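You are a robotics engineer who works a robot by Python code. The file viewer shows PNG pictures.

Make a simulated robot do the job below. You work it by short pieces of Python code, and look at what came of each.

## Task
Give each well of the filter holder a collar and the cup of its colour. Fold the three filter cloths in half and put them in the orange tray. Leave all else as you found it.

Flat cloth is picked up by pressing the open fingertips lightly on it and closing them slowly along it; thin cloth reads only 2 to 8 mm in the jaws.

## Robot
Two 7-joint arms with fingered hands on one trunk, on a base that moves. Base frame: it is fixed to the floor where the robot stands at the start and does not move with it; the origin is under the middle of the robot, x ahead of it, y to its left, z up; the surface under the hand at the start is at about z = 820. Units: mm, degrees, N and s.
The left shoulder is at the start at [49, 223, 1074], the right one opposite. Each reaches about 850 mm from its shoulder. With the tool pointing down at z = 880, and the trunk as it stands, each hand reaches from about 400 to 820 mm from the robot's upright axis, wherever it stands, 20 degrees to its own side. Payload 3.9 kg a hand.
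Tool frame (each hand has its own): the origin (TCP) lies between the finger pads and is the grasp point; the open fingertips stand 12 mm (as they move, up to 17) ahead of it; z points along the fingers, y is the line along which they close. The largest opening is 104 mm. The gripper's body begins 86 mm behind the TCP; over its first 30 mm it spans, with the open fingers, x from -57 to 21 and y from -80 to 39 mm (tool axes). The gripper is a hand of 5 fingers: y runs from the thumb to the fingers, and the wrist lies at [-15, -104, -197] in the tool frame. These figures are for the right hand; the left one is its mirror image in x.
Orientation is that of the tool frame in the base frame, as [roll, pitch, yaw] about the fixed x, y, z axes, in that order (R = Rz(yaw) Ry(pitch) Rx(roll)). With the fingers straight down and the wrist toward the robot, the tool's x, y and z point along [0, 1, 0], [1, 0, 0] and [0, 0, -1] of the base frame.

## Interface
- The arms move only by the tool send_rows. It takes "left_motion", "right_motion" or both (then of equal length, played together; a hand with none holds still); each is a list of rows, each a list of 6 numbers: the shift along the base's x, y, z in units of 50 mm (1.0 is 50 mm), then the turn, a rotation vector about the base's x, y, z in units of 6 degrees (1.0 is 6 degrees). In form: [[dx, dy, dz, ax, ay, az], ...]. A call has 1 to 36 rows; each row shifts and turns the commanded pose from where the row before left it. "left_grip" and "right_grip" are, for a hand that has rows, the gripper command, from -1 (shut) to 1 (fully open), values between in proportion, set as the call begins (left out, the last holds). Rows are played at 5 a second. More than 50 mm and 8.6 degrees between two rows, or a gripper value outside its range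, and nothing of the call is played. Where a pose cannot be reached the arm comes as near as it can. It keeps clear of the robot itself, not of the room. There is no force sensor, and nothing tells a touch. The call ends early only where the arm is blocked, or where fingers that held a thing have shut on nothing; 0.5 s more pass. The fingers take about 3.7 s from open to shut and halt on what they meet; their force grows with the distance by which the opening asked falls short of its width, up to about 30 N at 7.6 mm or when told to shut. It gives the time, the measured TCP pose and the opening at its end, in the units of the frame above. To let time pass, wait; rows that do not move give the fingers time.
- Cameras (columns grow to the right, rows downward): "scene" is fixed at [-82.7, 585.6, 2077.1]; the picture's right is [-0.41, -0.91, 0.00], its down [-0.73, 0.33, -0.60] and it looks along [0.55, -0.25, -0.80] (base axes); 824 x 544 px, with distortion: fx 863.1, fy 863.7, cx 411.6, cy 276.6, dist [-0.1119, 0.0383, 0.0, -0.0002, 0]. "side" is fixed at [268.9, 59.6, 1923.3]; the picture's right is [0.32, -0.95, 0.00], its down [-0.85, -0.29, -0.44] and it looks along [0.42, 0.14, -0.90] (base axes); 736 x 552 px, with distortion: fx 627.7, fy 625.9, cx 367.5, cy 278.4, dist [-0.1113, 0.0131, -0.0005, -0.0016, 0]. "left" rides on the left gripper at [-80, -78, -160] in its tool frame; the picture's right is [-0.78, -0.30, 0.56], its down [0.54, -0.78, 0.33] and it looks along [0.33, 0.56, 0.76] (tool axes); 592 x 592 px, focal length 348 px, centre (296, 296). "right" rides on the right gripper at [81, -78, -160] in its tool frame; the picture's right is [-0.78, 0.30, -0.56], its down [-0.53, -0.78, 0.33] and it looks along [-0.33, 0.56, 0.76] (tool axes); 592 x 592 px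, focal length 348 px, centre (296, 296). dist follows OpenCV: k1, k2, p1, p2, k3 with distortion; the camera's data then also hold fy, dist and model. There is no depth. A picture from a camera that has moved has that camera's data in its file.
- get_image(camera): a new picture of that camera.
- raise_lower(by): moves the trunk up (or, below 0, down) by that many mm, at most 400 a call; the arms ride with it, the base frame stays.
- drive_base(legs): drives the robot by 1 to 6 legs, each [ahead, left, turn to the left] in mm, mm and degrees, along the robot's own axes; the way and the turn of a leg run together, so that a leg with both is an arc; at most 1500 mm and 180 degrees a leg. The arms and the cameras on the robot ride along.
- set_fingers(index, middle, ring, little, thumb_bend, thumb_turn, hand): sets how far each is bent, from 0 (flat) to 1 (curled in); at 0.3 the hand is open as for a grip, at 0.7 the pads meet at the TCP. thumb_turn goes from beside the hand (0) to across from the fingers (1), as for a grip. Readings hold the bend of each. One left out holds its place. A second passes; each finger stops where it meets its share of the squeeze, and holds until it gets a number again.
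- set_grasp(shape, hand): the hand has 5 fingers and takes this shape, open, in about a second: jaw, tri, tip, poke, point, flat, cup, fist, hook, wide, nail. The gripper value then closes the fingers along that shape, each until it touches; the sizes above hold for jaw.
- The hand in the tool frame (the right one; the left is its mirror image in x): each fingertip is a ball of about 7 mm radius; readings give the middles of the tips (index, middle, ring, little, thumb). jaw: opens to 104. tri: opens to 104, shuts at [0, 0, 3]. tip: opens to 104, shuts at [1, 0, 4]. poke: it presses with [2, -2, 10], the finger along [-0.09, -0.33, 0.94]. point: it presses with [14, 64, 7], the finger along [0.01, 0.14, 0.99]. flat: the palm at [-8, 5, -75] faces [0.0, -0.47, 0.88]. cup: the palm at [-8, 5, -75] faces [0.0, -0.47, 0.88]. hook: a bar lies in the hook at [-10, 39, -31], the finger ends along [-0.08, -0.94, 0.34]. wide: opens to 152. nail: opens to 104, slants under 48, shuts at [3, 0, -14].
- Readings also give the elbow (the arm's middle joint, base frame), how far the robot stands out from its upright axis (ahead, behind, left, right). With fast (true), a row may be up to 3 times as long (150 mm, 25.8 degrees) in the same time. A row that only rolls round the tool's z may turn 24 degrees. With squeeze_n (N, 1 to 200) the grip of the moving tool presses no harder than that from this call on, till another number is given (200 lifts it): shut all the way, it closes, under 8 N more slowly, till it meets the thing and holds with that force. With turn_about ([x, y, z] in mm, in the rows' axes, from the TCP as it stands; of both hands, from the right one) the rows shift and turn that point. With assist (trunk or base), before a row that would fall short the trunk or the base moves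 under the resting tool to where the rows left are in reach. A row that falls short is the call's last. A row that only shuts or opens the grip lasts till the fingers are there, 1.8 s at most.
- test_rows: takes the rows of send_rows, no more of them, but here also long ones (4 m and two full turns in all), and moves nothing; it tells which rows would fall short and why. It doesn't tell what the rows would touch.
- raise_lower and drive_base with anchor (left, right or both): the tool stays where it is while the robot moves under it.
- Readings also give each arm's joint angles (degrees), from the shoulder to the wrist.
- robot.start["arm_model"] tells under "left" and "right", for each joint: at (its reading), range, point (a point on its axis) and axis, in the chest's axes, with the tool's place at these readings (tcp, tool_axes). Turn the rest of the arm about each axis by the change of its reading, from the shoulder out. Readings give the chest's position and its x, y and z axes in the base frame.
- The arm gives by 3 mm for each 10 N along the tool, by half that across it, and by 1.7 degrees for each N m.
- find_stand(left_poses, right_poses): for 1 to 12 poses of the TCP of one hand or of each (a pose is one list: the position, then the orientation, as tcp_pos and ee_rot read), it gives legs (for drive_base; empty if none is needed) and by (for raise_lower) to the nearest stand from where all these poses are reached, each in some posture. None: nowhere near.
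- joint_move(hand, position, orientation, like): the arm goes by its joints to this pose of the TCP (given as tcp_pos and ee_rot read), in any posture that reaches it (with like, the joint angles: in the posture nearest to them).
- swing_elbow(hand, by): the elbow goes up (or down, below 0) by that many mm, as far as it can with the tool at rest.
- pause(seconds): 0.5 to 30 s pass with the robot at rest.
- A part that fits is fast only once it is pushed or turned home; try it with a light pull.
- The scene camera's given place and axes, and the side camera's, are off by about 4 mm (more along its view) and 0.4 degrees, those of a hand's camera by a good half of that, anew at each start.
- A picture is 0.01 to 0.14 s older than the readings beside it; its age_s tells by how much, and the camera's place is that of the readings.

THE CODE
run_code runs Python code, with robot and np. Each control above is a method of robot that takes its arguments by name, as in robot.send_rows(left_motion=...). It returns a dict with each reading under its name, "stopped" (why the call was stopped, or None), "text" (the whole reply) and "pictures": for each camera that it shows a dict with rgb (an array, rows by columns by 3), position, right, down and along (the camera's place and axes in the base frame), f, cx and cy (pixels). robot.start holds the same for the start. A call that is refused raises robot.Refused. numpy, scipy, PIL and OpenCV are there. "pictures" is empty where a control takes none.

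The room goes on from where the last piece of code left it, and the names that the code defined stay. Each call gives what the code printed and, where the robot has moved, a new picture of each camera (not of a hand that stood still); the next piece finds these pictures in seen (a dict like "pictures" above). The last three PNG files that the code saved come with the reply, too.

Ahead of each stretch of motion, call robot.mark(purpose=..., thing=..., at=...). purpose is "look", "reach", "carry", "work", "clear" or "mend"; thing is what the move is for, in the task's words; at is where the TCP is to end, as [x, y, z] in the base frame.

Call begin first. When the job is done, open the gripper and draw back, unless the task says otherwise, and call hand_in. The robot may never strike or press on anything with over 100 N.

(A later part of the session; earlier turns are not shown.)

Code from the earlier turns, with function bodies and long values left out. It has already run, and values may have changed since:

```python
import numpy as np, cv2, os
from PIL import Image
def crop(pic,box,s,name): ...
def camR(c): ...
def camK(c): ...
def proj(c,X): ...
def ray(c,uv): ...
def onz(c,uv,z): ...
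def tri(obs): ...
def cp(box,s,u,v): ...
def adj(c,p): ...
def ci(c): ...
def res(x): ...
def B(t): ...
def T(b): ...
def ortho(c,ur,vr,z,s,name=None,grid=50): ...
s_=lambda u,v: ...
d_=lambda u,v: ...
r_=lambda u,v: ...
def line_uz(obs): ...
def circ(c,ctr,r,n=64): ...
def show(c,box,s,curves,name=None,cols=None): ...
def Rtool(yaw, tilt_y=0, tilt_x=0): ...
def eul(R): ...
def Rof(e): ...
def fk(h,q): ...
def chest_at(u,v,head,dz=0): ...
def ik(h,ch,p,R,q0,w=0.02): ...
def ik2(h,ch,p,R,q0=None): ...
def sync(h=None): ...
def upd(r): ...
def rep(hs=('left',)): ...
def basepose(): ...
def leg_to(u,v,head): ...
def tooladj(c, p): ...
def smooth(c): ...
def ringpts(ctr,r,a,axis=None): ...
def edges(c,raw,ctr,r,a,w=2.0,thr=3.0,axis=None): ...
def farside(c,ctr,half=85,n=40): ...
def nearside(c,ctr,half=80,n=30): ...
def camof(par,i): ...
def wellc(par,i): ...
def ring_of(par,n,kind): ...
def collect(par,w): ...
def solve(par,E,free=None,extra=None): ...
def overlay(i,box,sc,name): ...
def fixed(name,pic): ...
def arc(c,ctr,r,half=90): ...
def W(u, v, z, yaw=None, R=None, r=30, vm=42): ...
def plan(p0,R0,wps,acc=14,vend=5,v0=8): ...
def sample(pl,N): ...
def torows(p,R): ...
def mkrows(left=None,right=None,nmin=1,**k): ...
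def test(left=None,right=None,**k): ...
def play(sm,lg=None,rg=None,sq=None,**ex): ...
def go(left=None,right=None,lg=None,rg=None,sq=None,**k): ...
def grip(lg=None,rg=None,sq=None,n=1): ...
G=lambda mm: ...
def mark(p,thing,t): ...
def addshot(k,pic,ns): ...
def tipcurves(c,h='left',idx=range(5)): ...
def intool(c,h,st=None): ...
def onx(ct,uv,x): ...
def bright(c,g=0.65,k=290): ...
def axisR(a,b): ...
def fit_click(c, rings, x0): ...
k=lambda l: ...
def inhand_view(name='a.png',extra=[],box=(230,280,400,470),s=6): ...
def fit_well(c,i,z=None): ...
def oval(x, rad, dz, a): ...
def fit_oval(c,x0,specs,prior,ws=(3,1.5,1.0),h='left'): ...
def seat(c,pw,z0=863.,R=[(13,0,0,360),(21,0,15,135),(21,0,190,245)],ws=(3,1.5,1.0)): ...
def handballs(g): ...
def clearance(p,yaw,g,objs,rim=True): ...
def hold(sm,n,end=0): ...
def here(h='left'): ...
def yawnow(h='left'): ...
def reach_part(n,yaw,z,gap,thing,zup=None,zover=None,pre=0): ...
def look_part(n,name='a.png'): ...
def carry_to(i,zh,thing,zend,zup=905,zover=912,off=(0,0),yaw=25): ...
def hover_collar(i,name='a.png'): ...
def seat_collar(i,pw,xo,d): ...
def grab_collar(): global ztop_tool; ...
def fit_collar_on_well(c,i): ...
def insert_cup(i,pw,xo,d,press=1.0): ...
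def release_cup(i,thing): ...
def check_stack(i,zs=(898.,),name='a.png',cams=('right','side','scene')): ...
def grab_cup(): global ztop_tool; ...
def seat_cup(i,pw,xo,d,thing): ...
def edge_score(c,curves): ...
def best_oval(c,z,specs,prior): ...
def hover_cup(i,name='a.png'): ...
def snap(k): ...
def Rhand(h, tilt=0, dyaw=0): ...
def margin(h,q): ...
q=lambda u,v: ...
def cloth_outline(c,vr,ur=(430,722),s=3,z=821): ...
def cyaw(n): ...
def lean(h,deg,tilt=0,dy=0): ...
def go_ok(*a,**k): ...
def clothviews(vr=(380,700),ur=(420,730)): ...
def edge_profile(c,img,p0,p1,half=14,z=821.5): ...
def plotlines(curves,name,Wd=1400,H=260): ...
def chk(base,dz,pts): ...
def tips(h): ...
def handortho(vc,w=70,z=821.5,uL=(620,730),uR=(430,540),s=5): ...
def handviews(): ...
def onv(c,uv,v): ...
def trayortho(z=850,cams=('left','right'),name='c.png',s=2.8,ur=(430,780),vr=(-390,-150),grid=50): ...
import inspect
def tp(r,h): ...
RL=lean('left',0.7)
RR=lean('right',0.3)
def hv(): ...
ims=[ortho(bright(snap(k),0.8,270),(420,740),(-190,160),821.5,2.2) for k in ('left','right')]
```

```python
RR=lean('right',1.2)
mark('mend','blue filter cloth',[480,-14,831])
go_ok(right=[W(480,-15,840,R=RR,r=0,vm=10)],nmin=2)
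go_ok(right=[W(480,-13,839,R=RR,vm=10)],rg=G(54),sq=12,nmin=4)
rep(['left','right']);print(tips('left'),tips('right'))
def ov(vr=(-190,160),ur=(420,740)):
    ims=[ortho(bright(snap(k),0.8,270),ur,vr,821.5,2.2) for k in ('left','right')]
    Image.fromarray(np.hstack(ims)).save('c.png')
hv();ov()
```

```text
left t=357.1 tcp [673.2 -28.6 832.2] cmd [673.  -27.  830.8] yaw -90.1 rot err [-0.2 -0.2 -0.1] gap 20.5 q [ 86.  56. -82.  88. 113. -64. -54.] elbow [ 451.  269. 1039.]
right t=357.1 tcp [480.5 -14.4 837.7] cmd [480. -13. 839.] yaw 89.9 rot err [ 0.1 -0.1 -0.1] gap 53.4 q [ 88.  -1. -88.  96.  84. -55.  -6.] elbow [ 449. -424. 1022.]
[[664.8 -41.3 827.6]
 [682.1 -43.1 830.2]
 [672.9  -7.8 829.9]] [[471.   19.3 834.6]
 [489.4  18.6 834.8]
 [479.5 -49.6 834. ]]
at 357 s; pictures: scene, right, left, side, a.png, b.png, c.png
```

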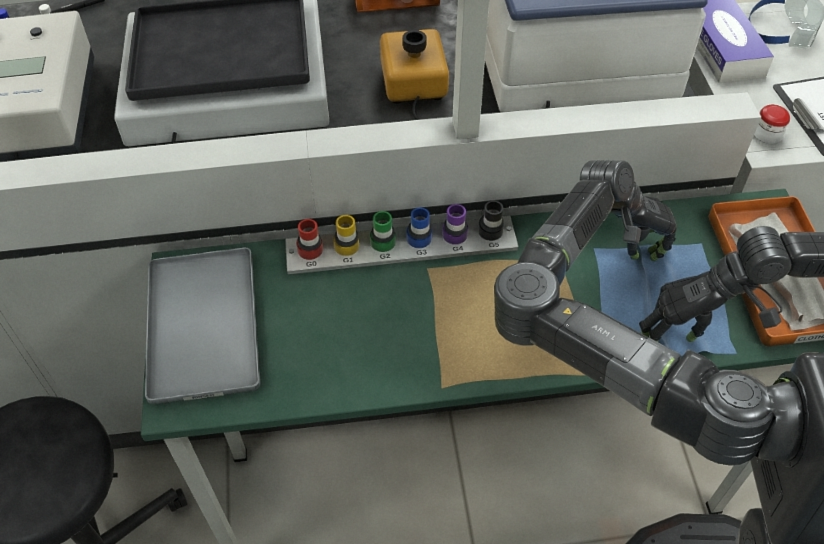

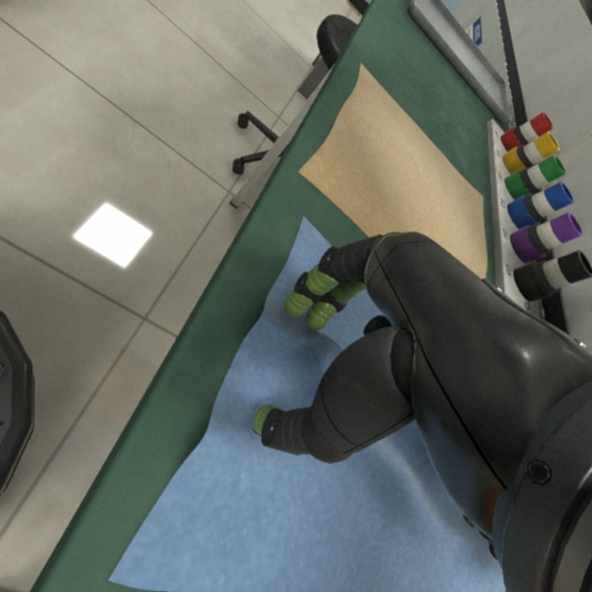

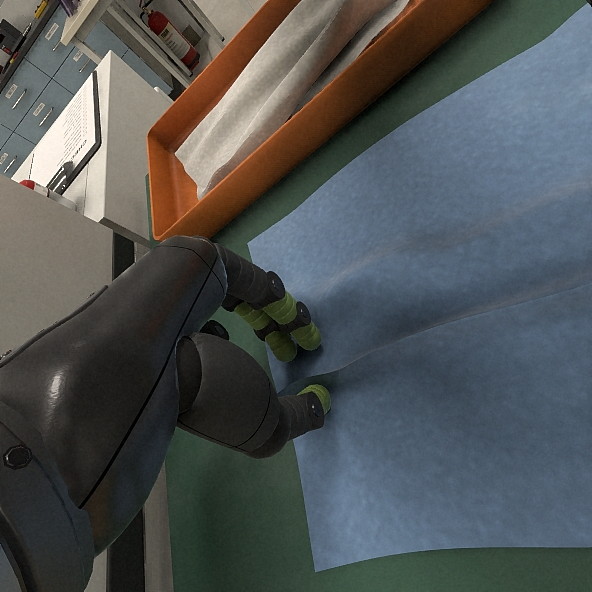

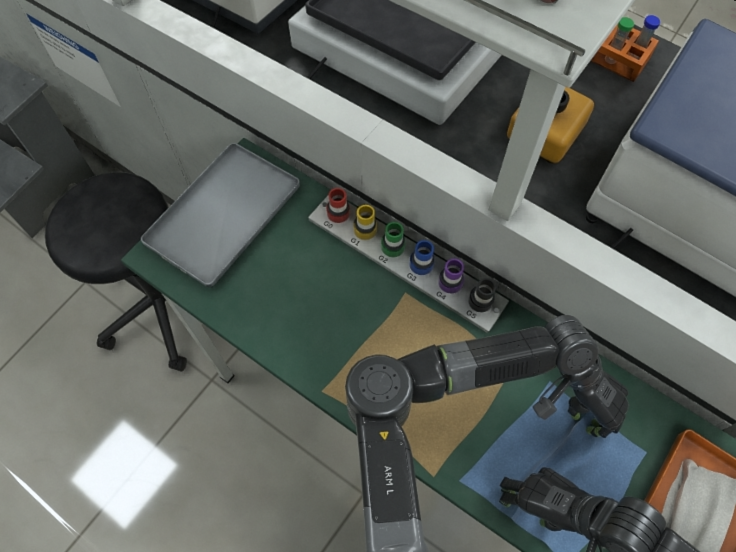

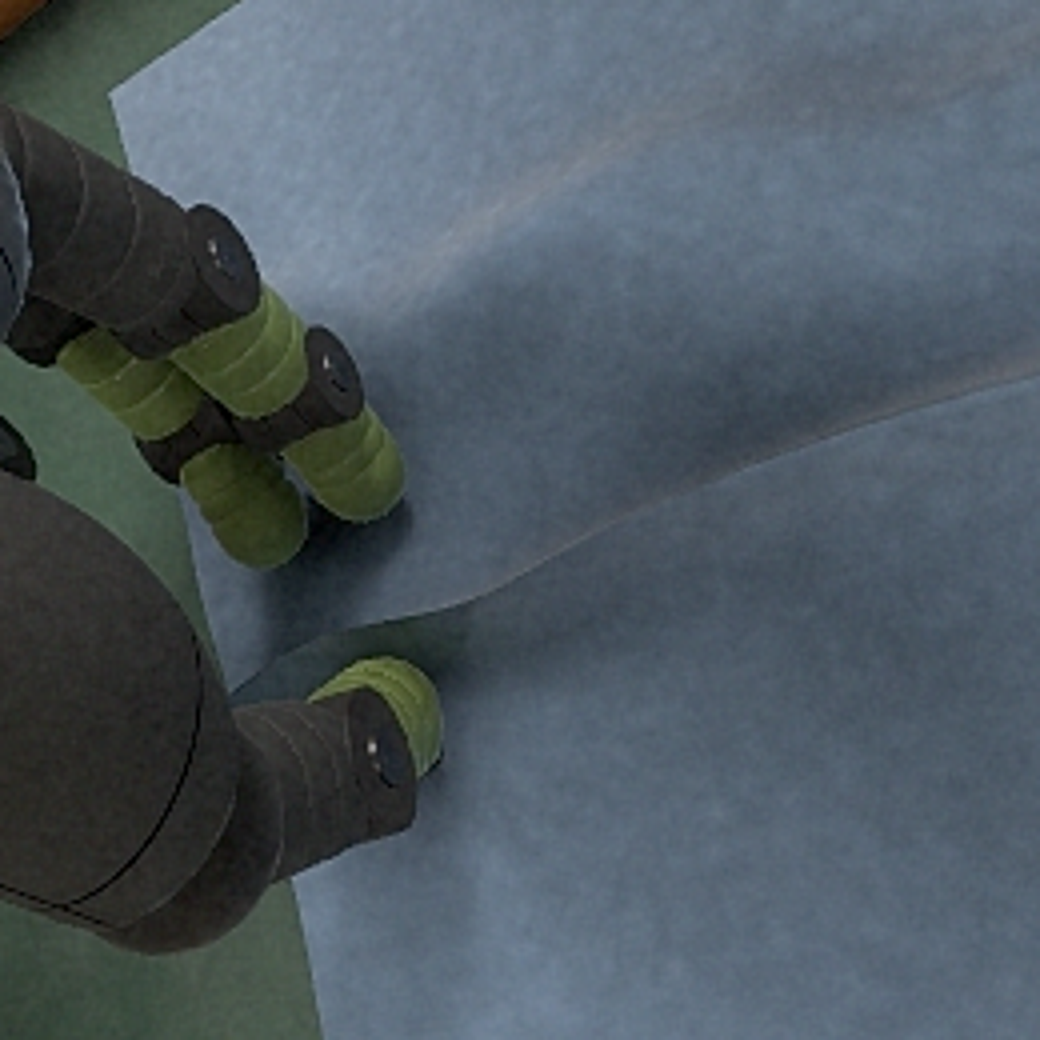

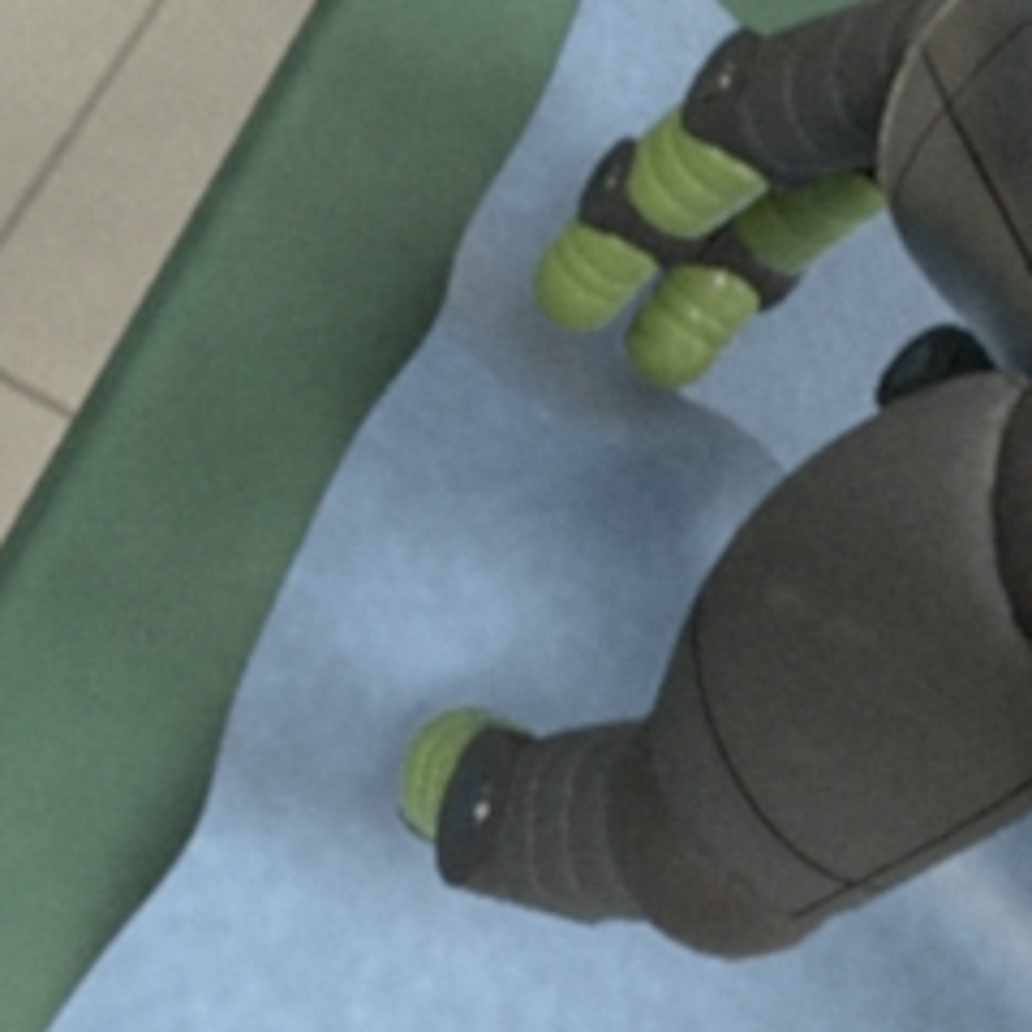

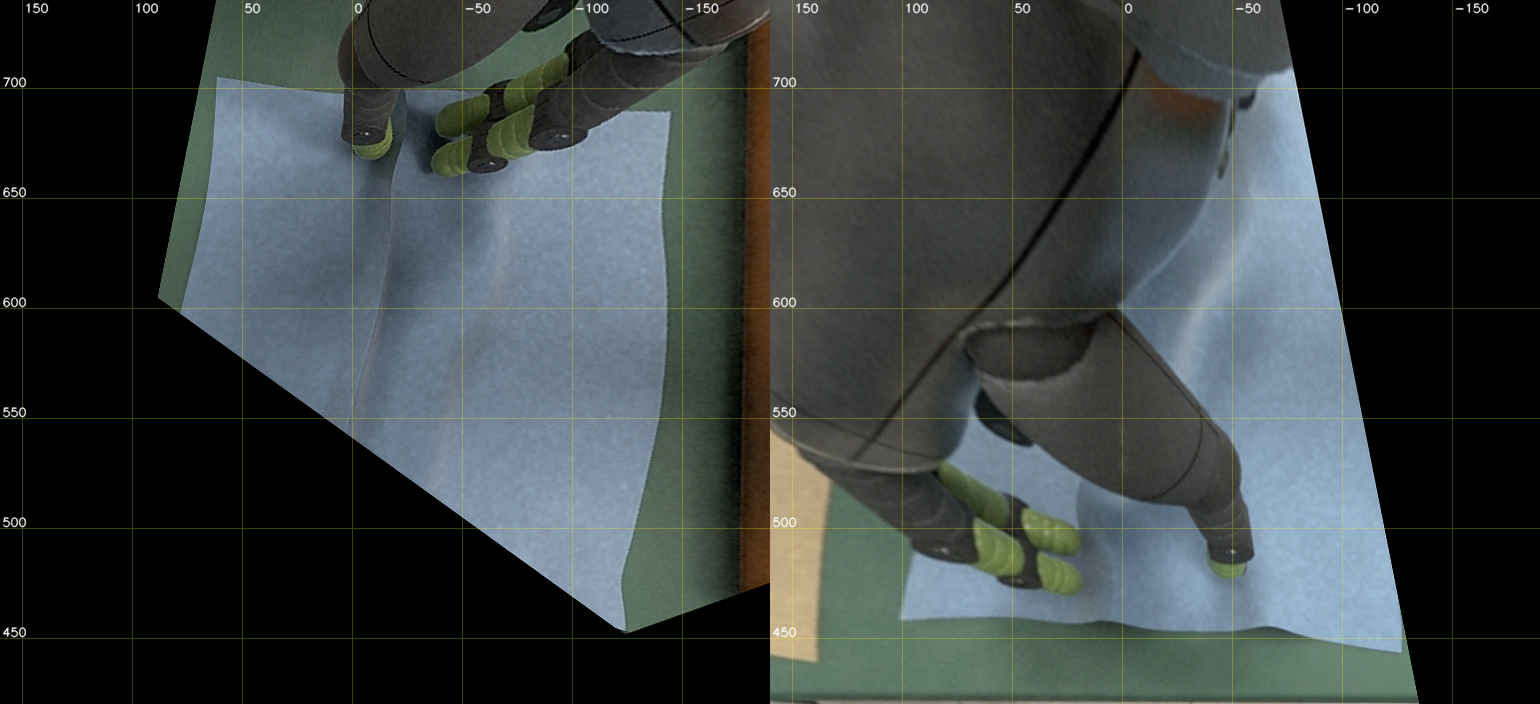

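```python
mark('reach','blue filter cloth',[480,-14,831])
go_ok(right=[W(480,-14,830.4,vm=5)],nmin=3)
print(tips('right'))
RL=lean('left',1.8)
go_ok(left=[W(673,-40,830.5,R=RL,vm=3)],right=[W(480,-14,830.4)],rg=G(38),sq=7,nmin=6)
rep(['left','right']);print(tips('left'),tips('right'))
hv();ov()
```

```text
[[470.1  19.  829.4]
 [488.5  18.4 829.5]
 [478.6 -49.8 828.9]]
left t=359.7 tcp [673.5 -39.8 832.8] cmd [673.  -40.  830.5] yaw -89.7 rot err [ 0.5 -0.3  0.3] gap 21.0 q [ 86.  54. -81.  88. 113. -64. -53.] elbow [ 455.  263. 1037.]
right t=359.7 tcp [479.9 -16.9 832.7] cmd [480.  -14.  830.4] yaw 89.8 rot err [-0.5  0.1 -0.2] gap 35.6 q [ 88.  -1. -88.  95.  84. -55.  -6.] elbow [ 449. -424. 1020.]
[[665.1 -52.6 828.4]
 [682.5 -54.2 830.9]
 [673.5 -12.8 828.1]] [[472.    1.9 829.3]
 [489.    3.4 829.8]
 [479.6 -47.9 829.9]]
at 360 s; pictures: scene, right, left, side, a.png, b.png, c.png
```

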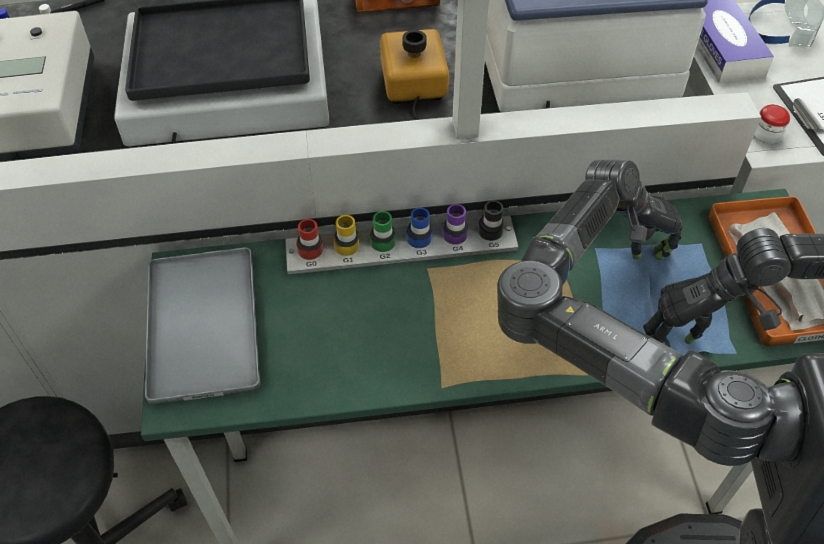

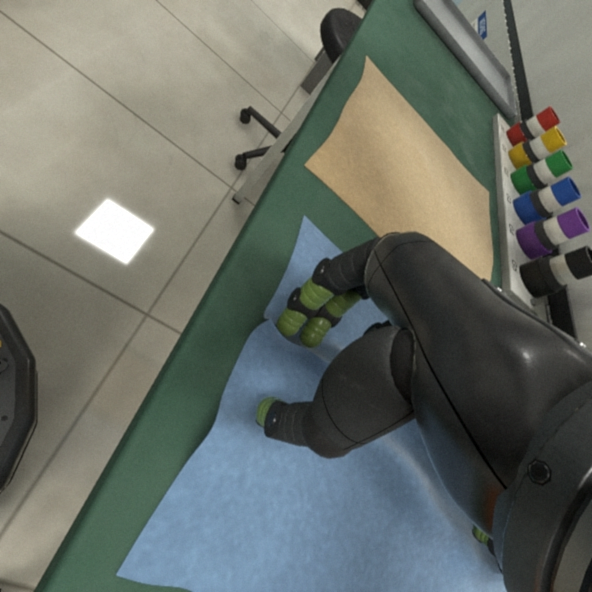

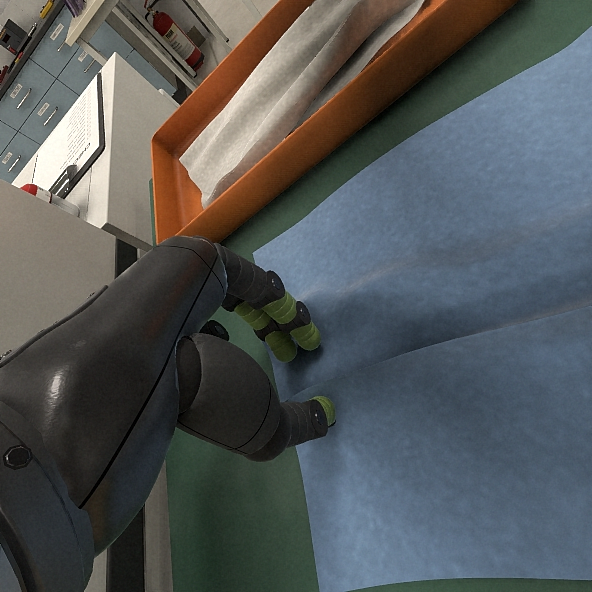

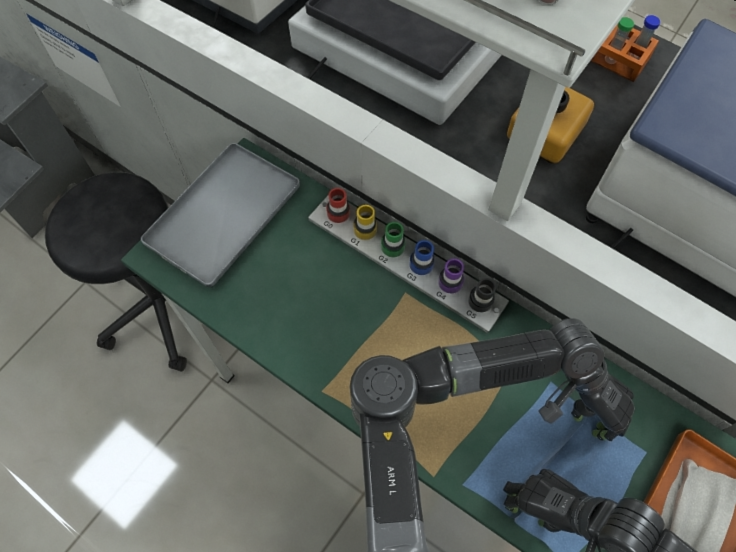

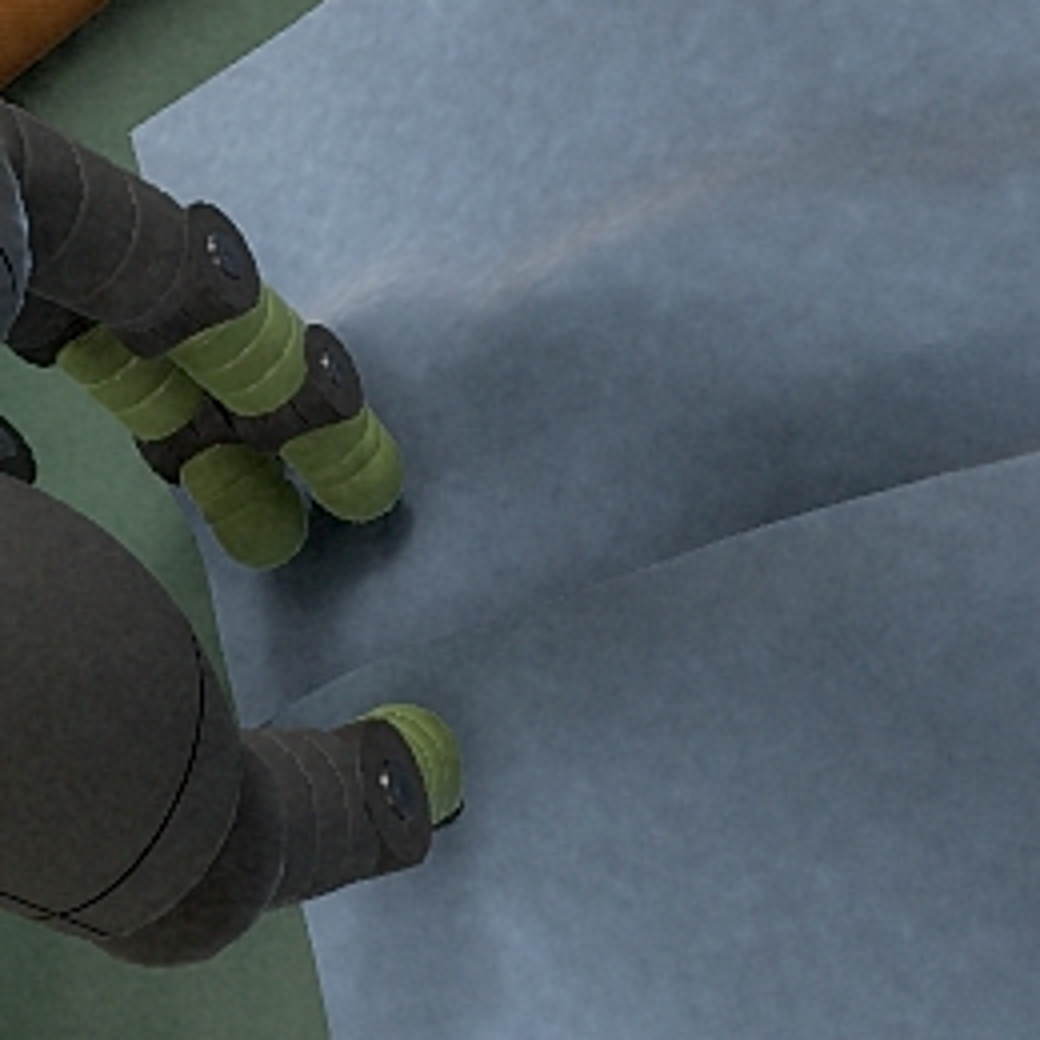

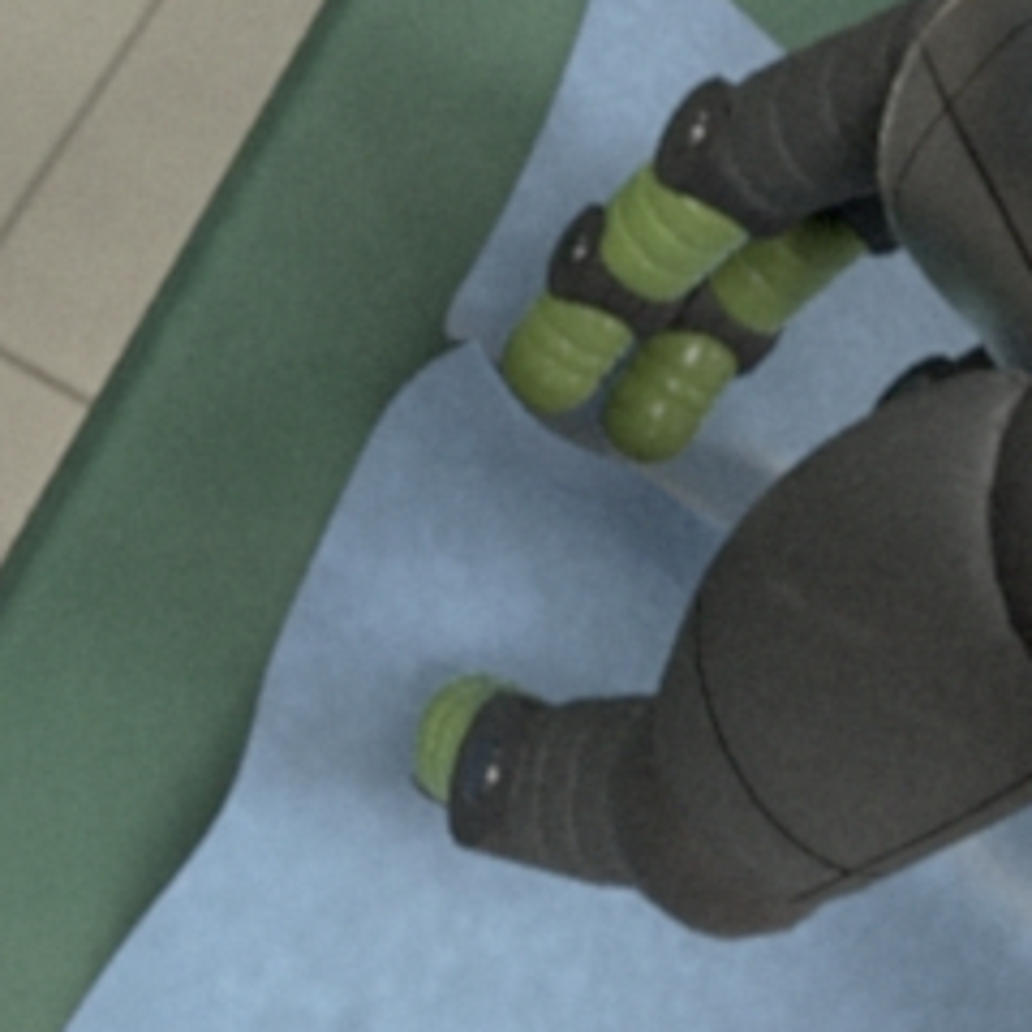

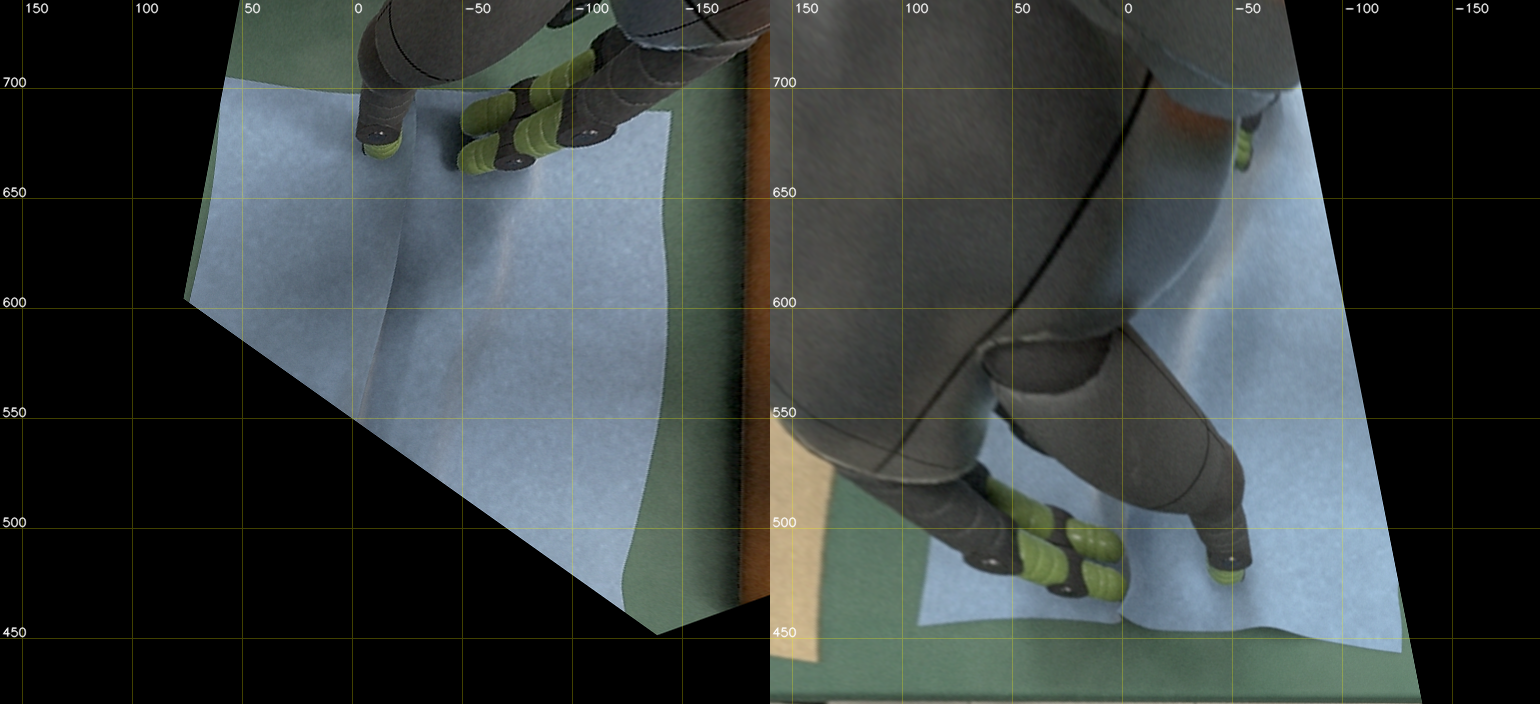

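```python
crop(bright(snap('scene'),0.8,220),(590,220,730,360),7,'a.png')
crop(bright(snap('side'),0.8,220),(520,380,640,500),8,'b.png')
c=snap('left')
ims=[np.asarray(c['rgb'],float)]+[np.asarray(snap('left')['rgb'],float) for i in range(3)]
m=np.mean(ims,0)[280:470,250:440]
m=np.clip((m-35)/(120-35),0,1)*255
Image.fromarray(m.astype(np.uint8)).resize((1140,1140),Image.BICUBIC).save('c.png')
print(T(c['position']),T(snap('right')['position']),T(snap('scene')['position']),T(snap('side')['position']))
```

```text
[590.2  40.3 990. ] [396.7 -99.7 991.8] [-251.   535.3 2077.4] [ 241.5  137.3 1922.3]
at 360 s; pictures: a.png, b.png, c.png
```

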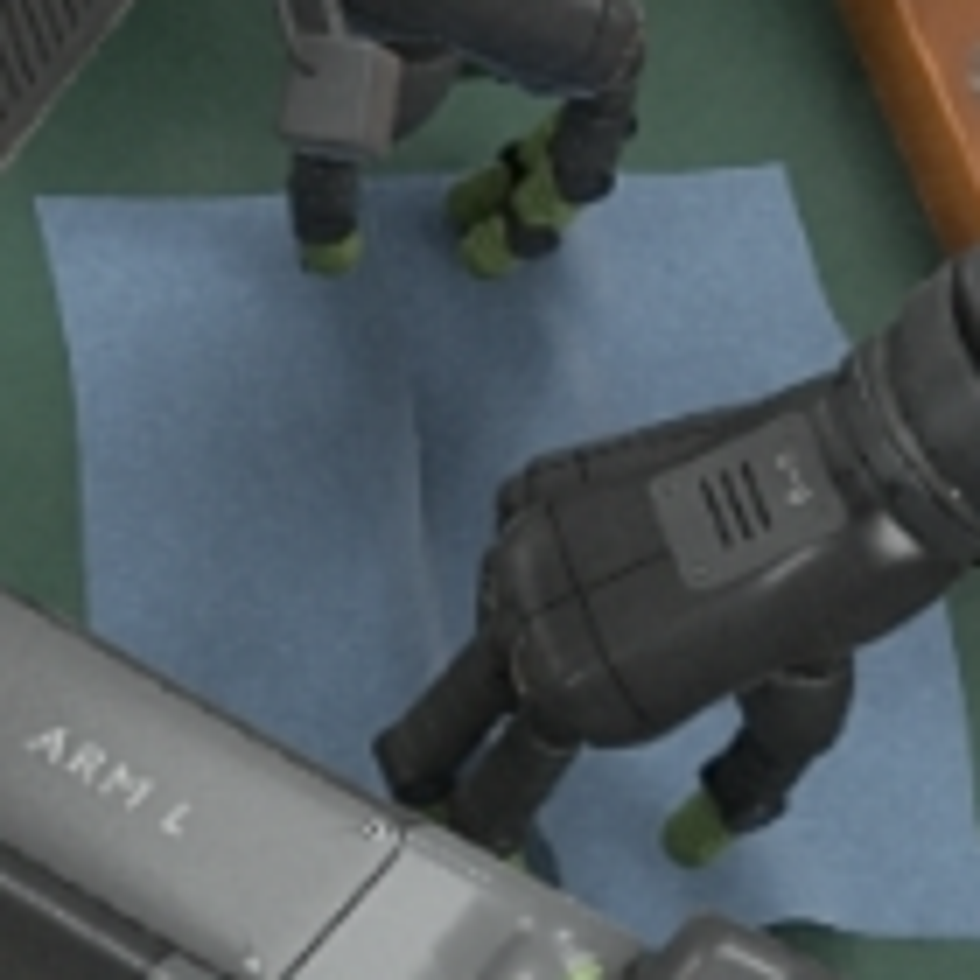

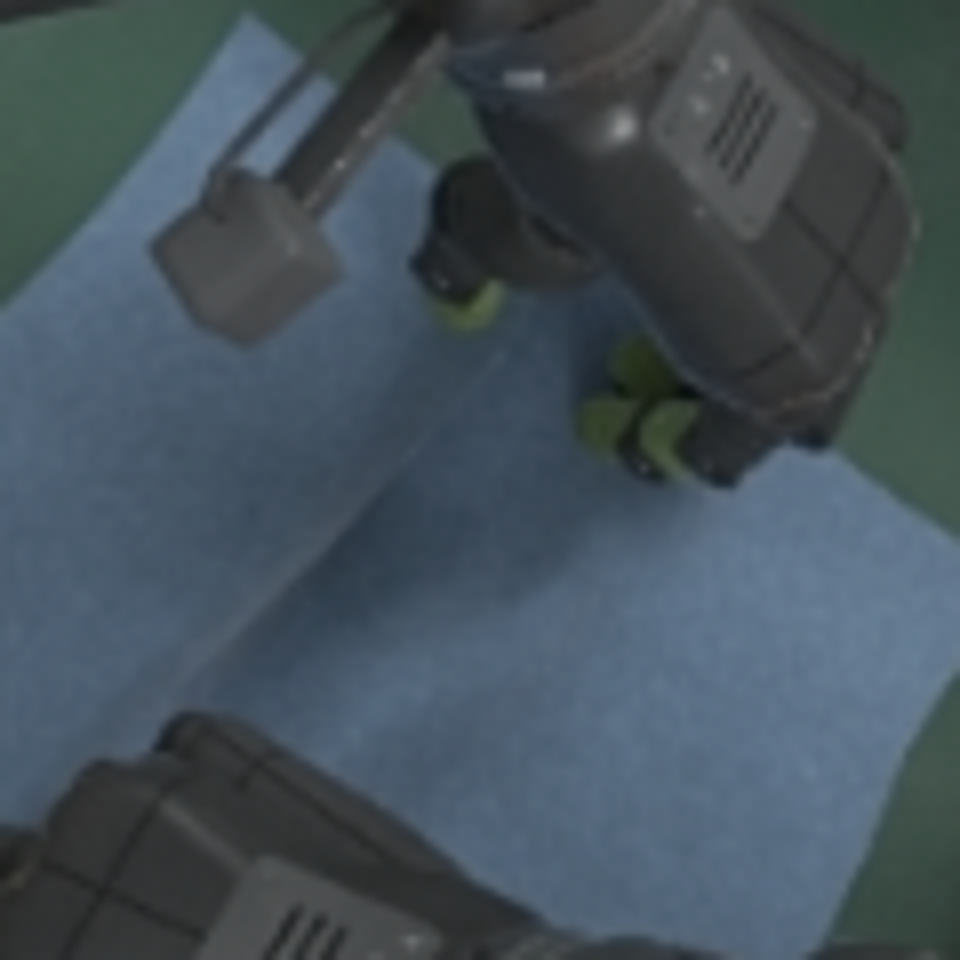

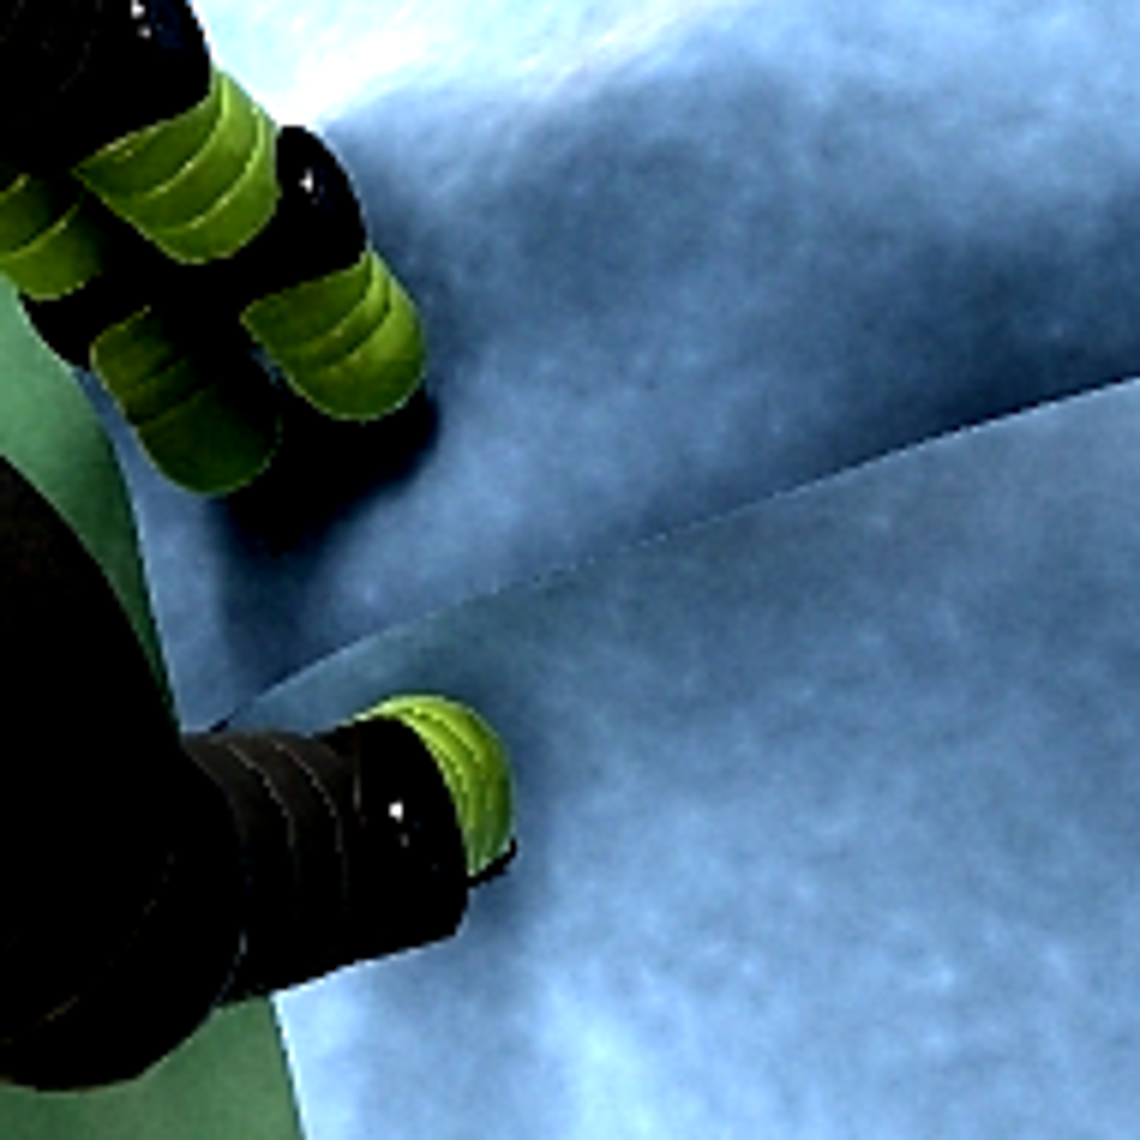

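```python
RL=lean('left',1.4);RR=lean('right',0.3)
mark('mend','blue filter cloth',[673,-14,831])
go_ok(left=[W(673,-14,830.8,R=RL,vm=4)],right=[W(480,-9,831.2,R=RR,vm=4)],lg=G(64),rg=G(64),sq=20,nmin=8)
rep(['left','right']);print(tips('left'),tips('right'))
hv();ov()
```

```text
left t=361.9 tcp [673.8 -18.9 832.5] cmd [673.  -14.  830.8] yaw -90.0 rot err [ 0.1 -0.1  0. ] gap 61.0 q [ 86.  57. -82.  88. 115. -64. -57.] elbow [ 447.  274. 1041.]
right t=361.9 tcp [480.1 -12.5 832.7] cmd [480.   -9.  831.2] yaw 89.9 rot err [ 0.1 -0.  -0.1] gap 53.4 q [ 88.  -2. -89.  94.  84. -55.  -6.] elbow [ 449. -418. 1021.]
[[664.9 -56.9 829.4]
 [682.3 -57.4 829.9]
 [674.2  18.  828.8]] [[471.1  20.2 828.9]
 [488.6  19.7 830.4]
 [481.  -46.  829.3]]
at 362 s; pictures: scene, right, left, side, a.png, b.png, c.png
```

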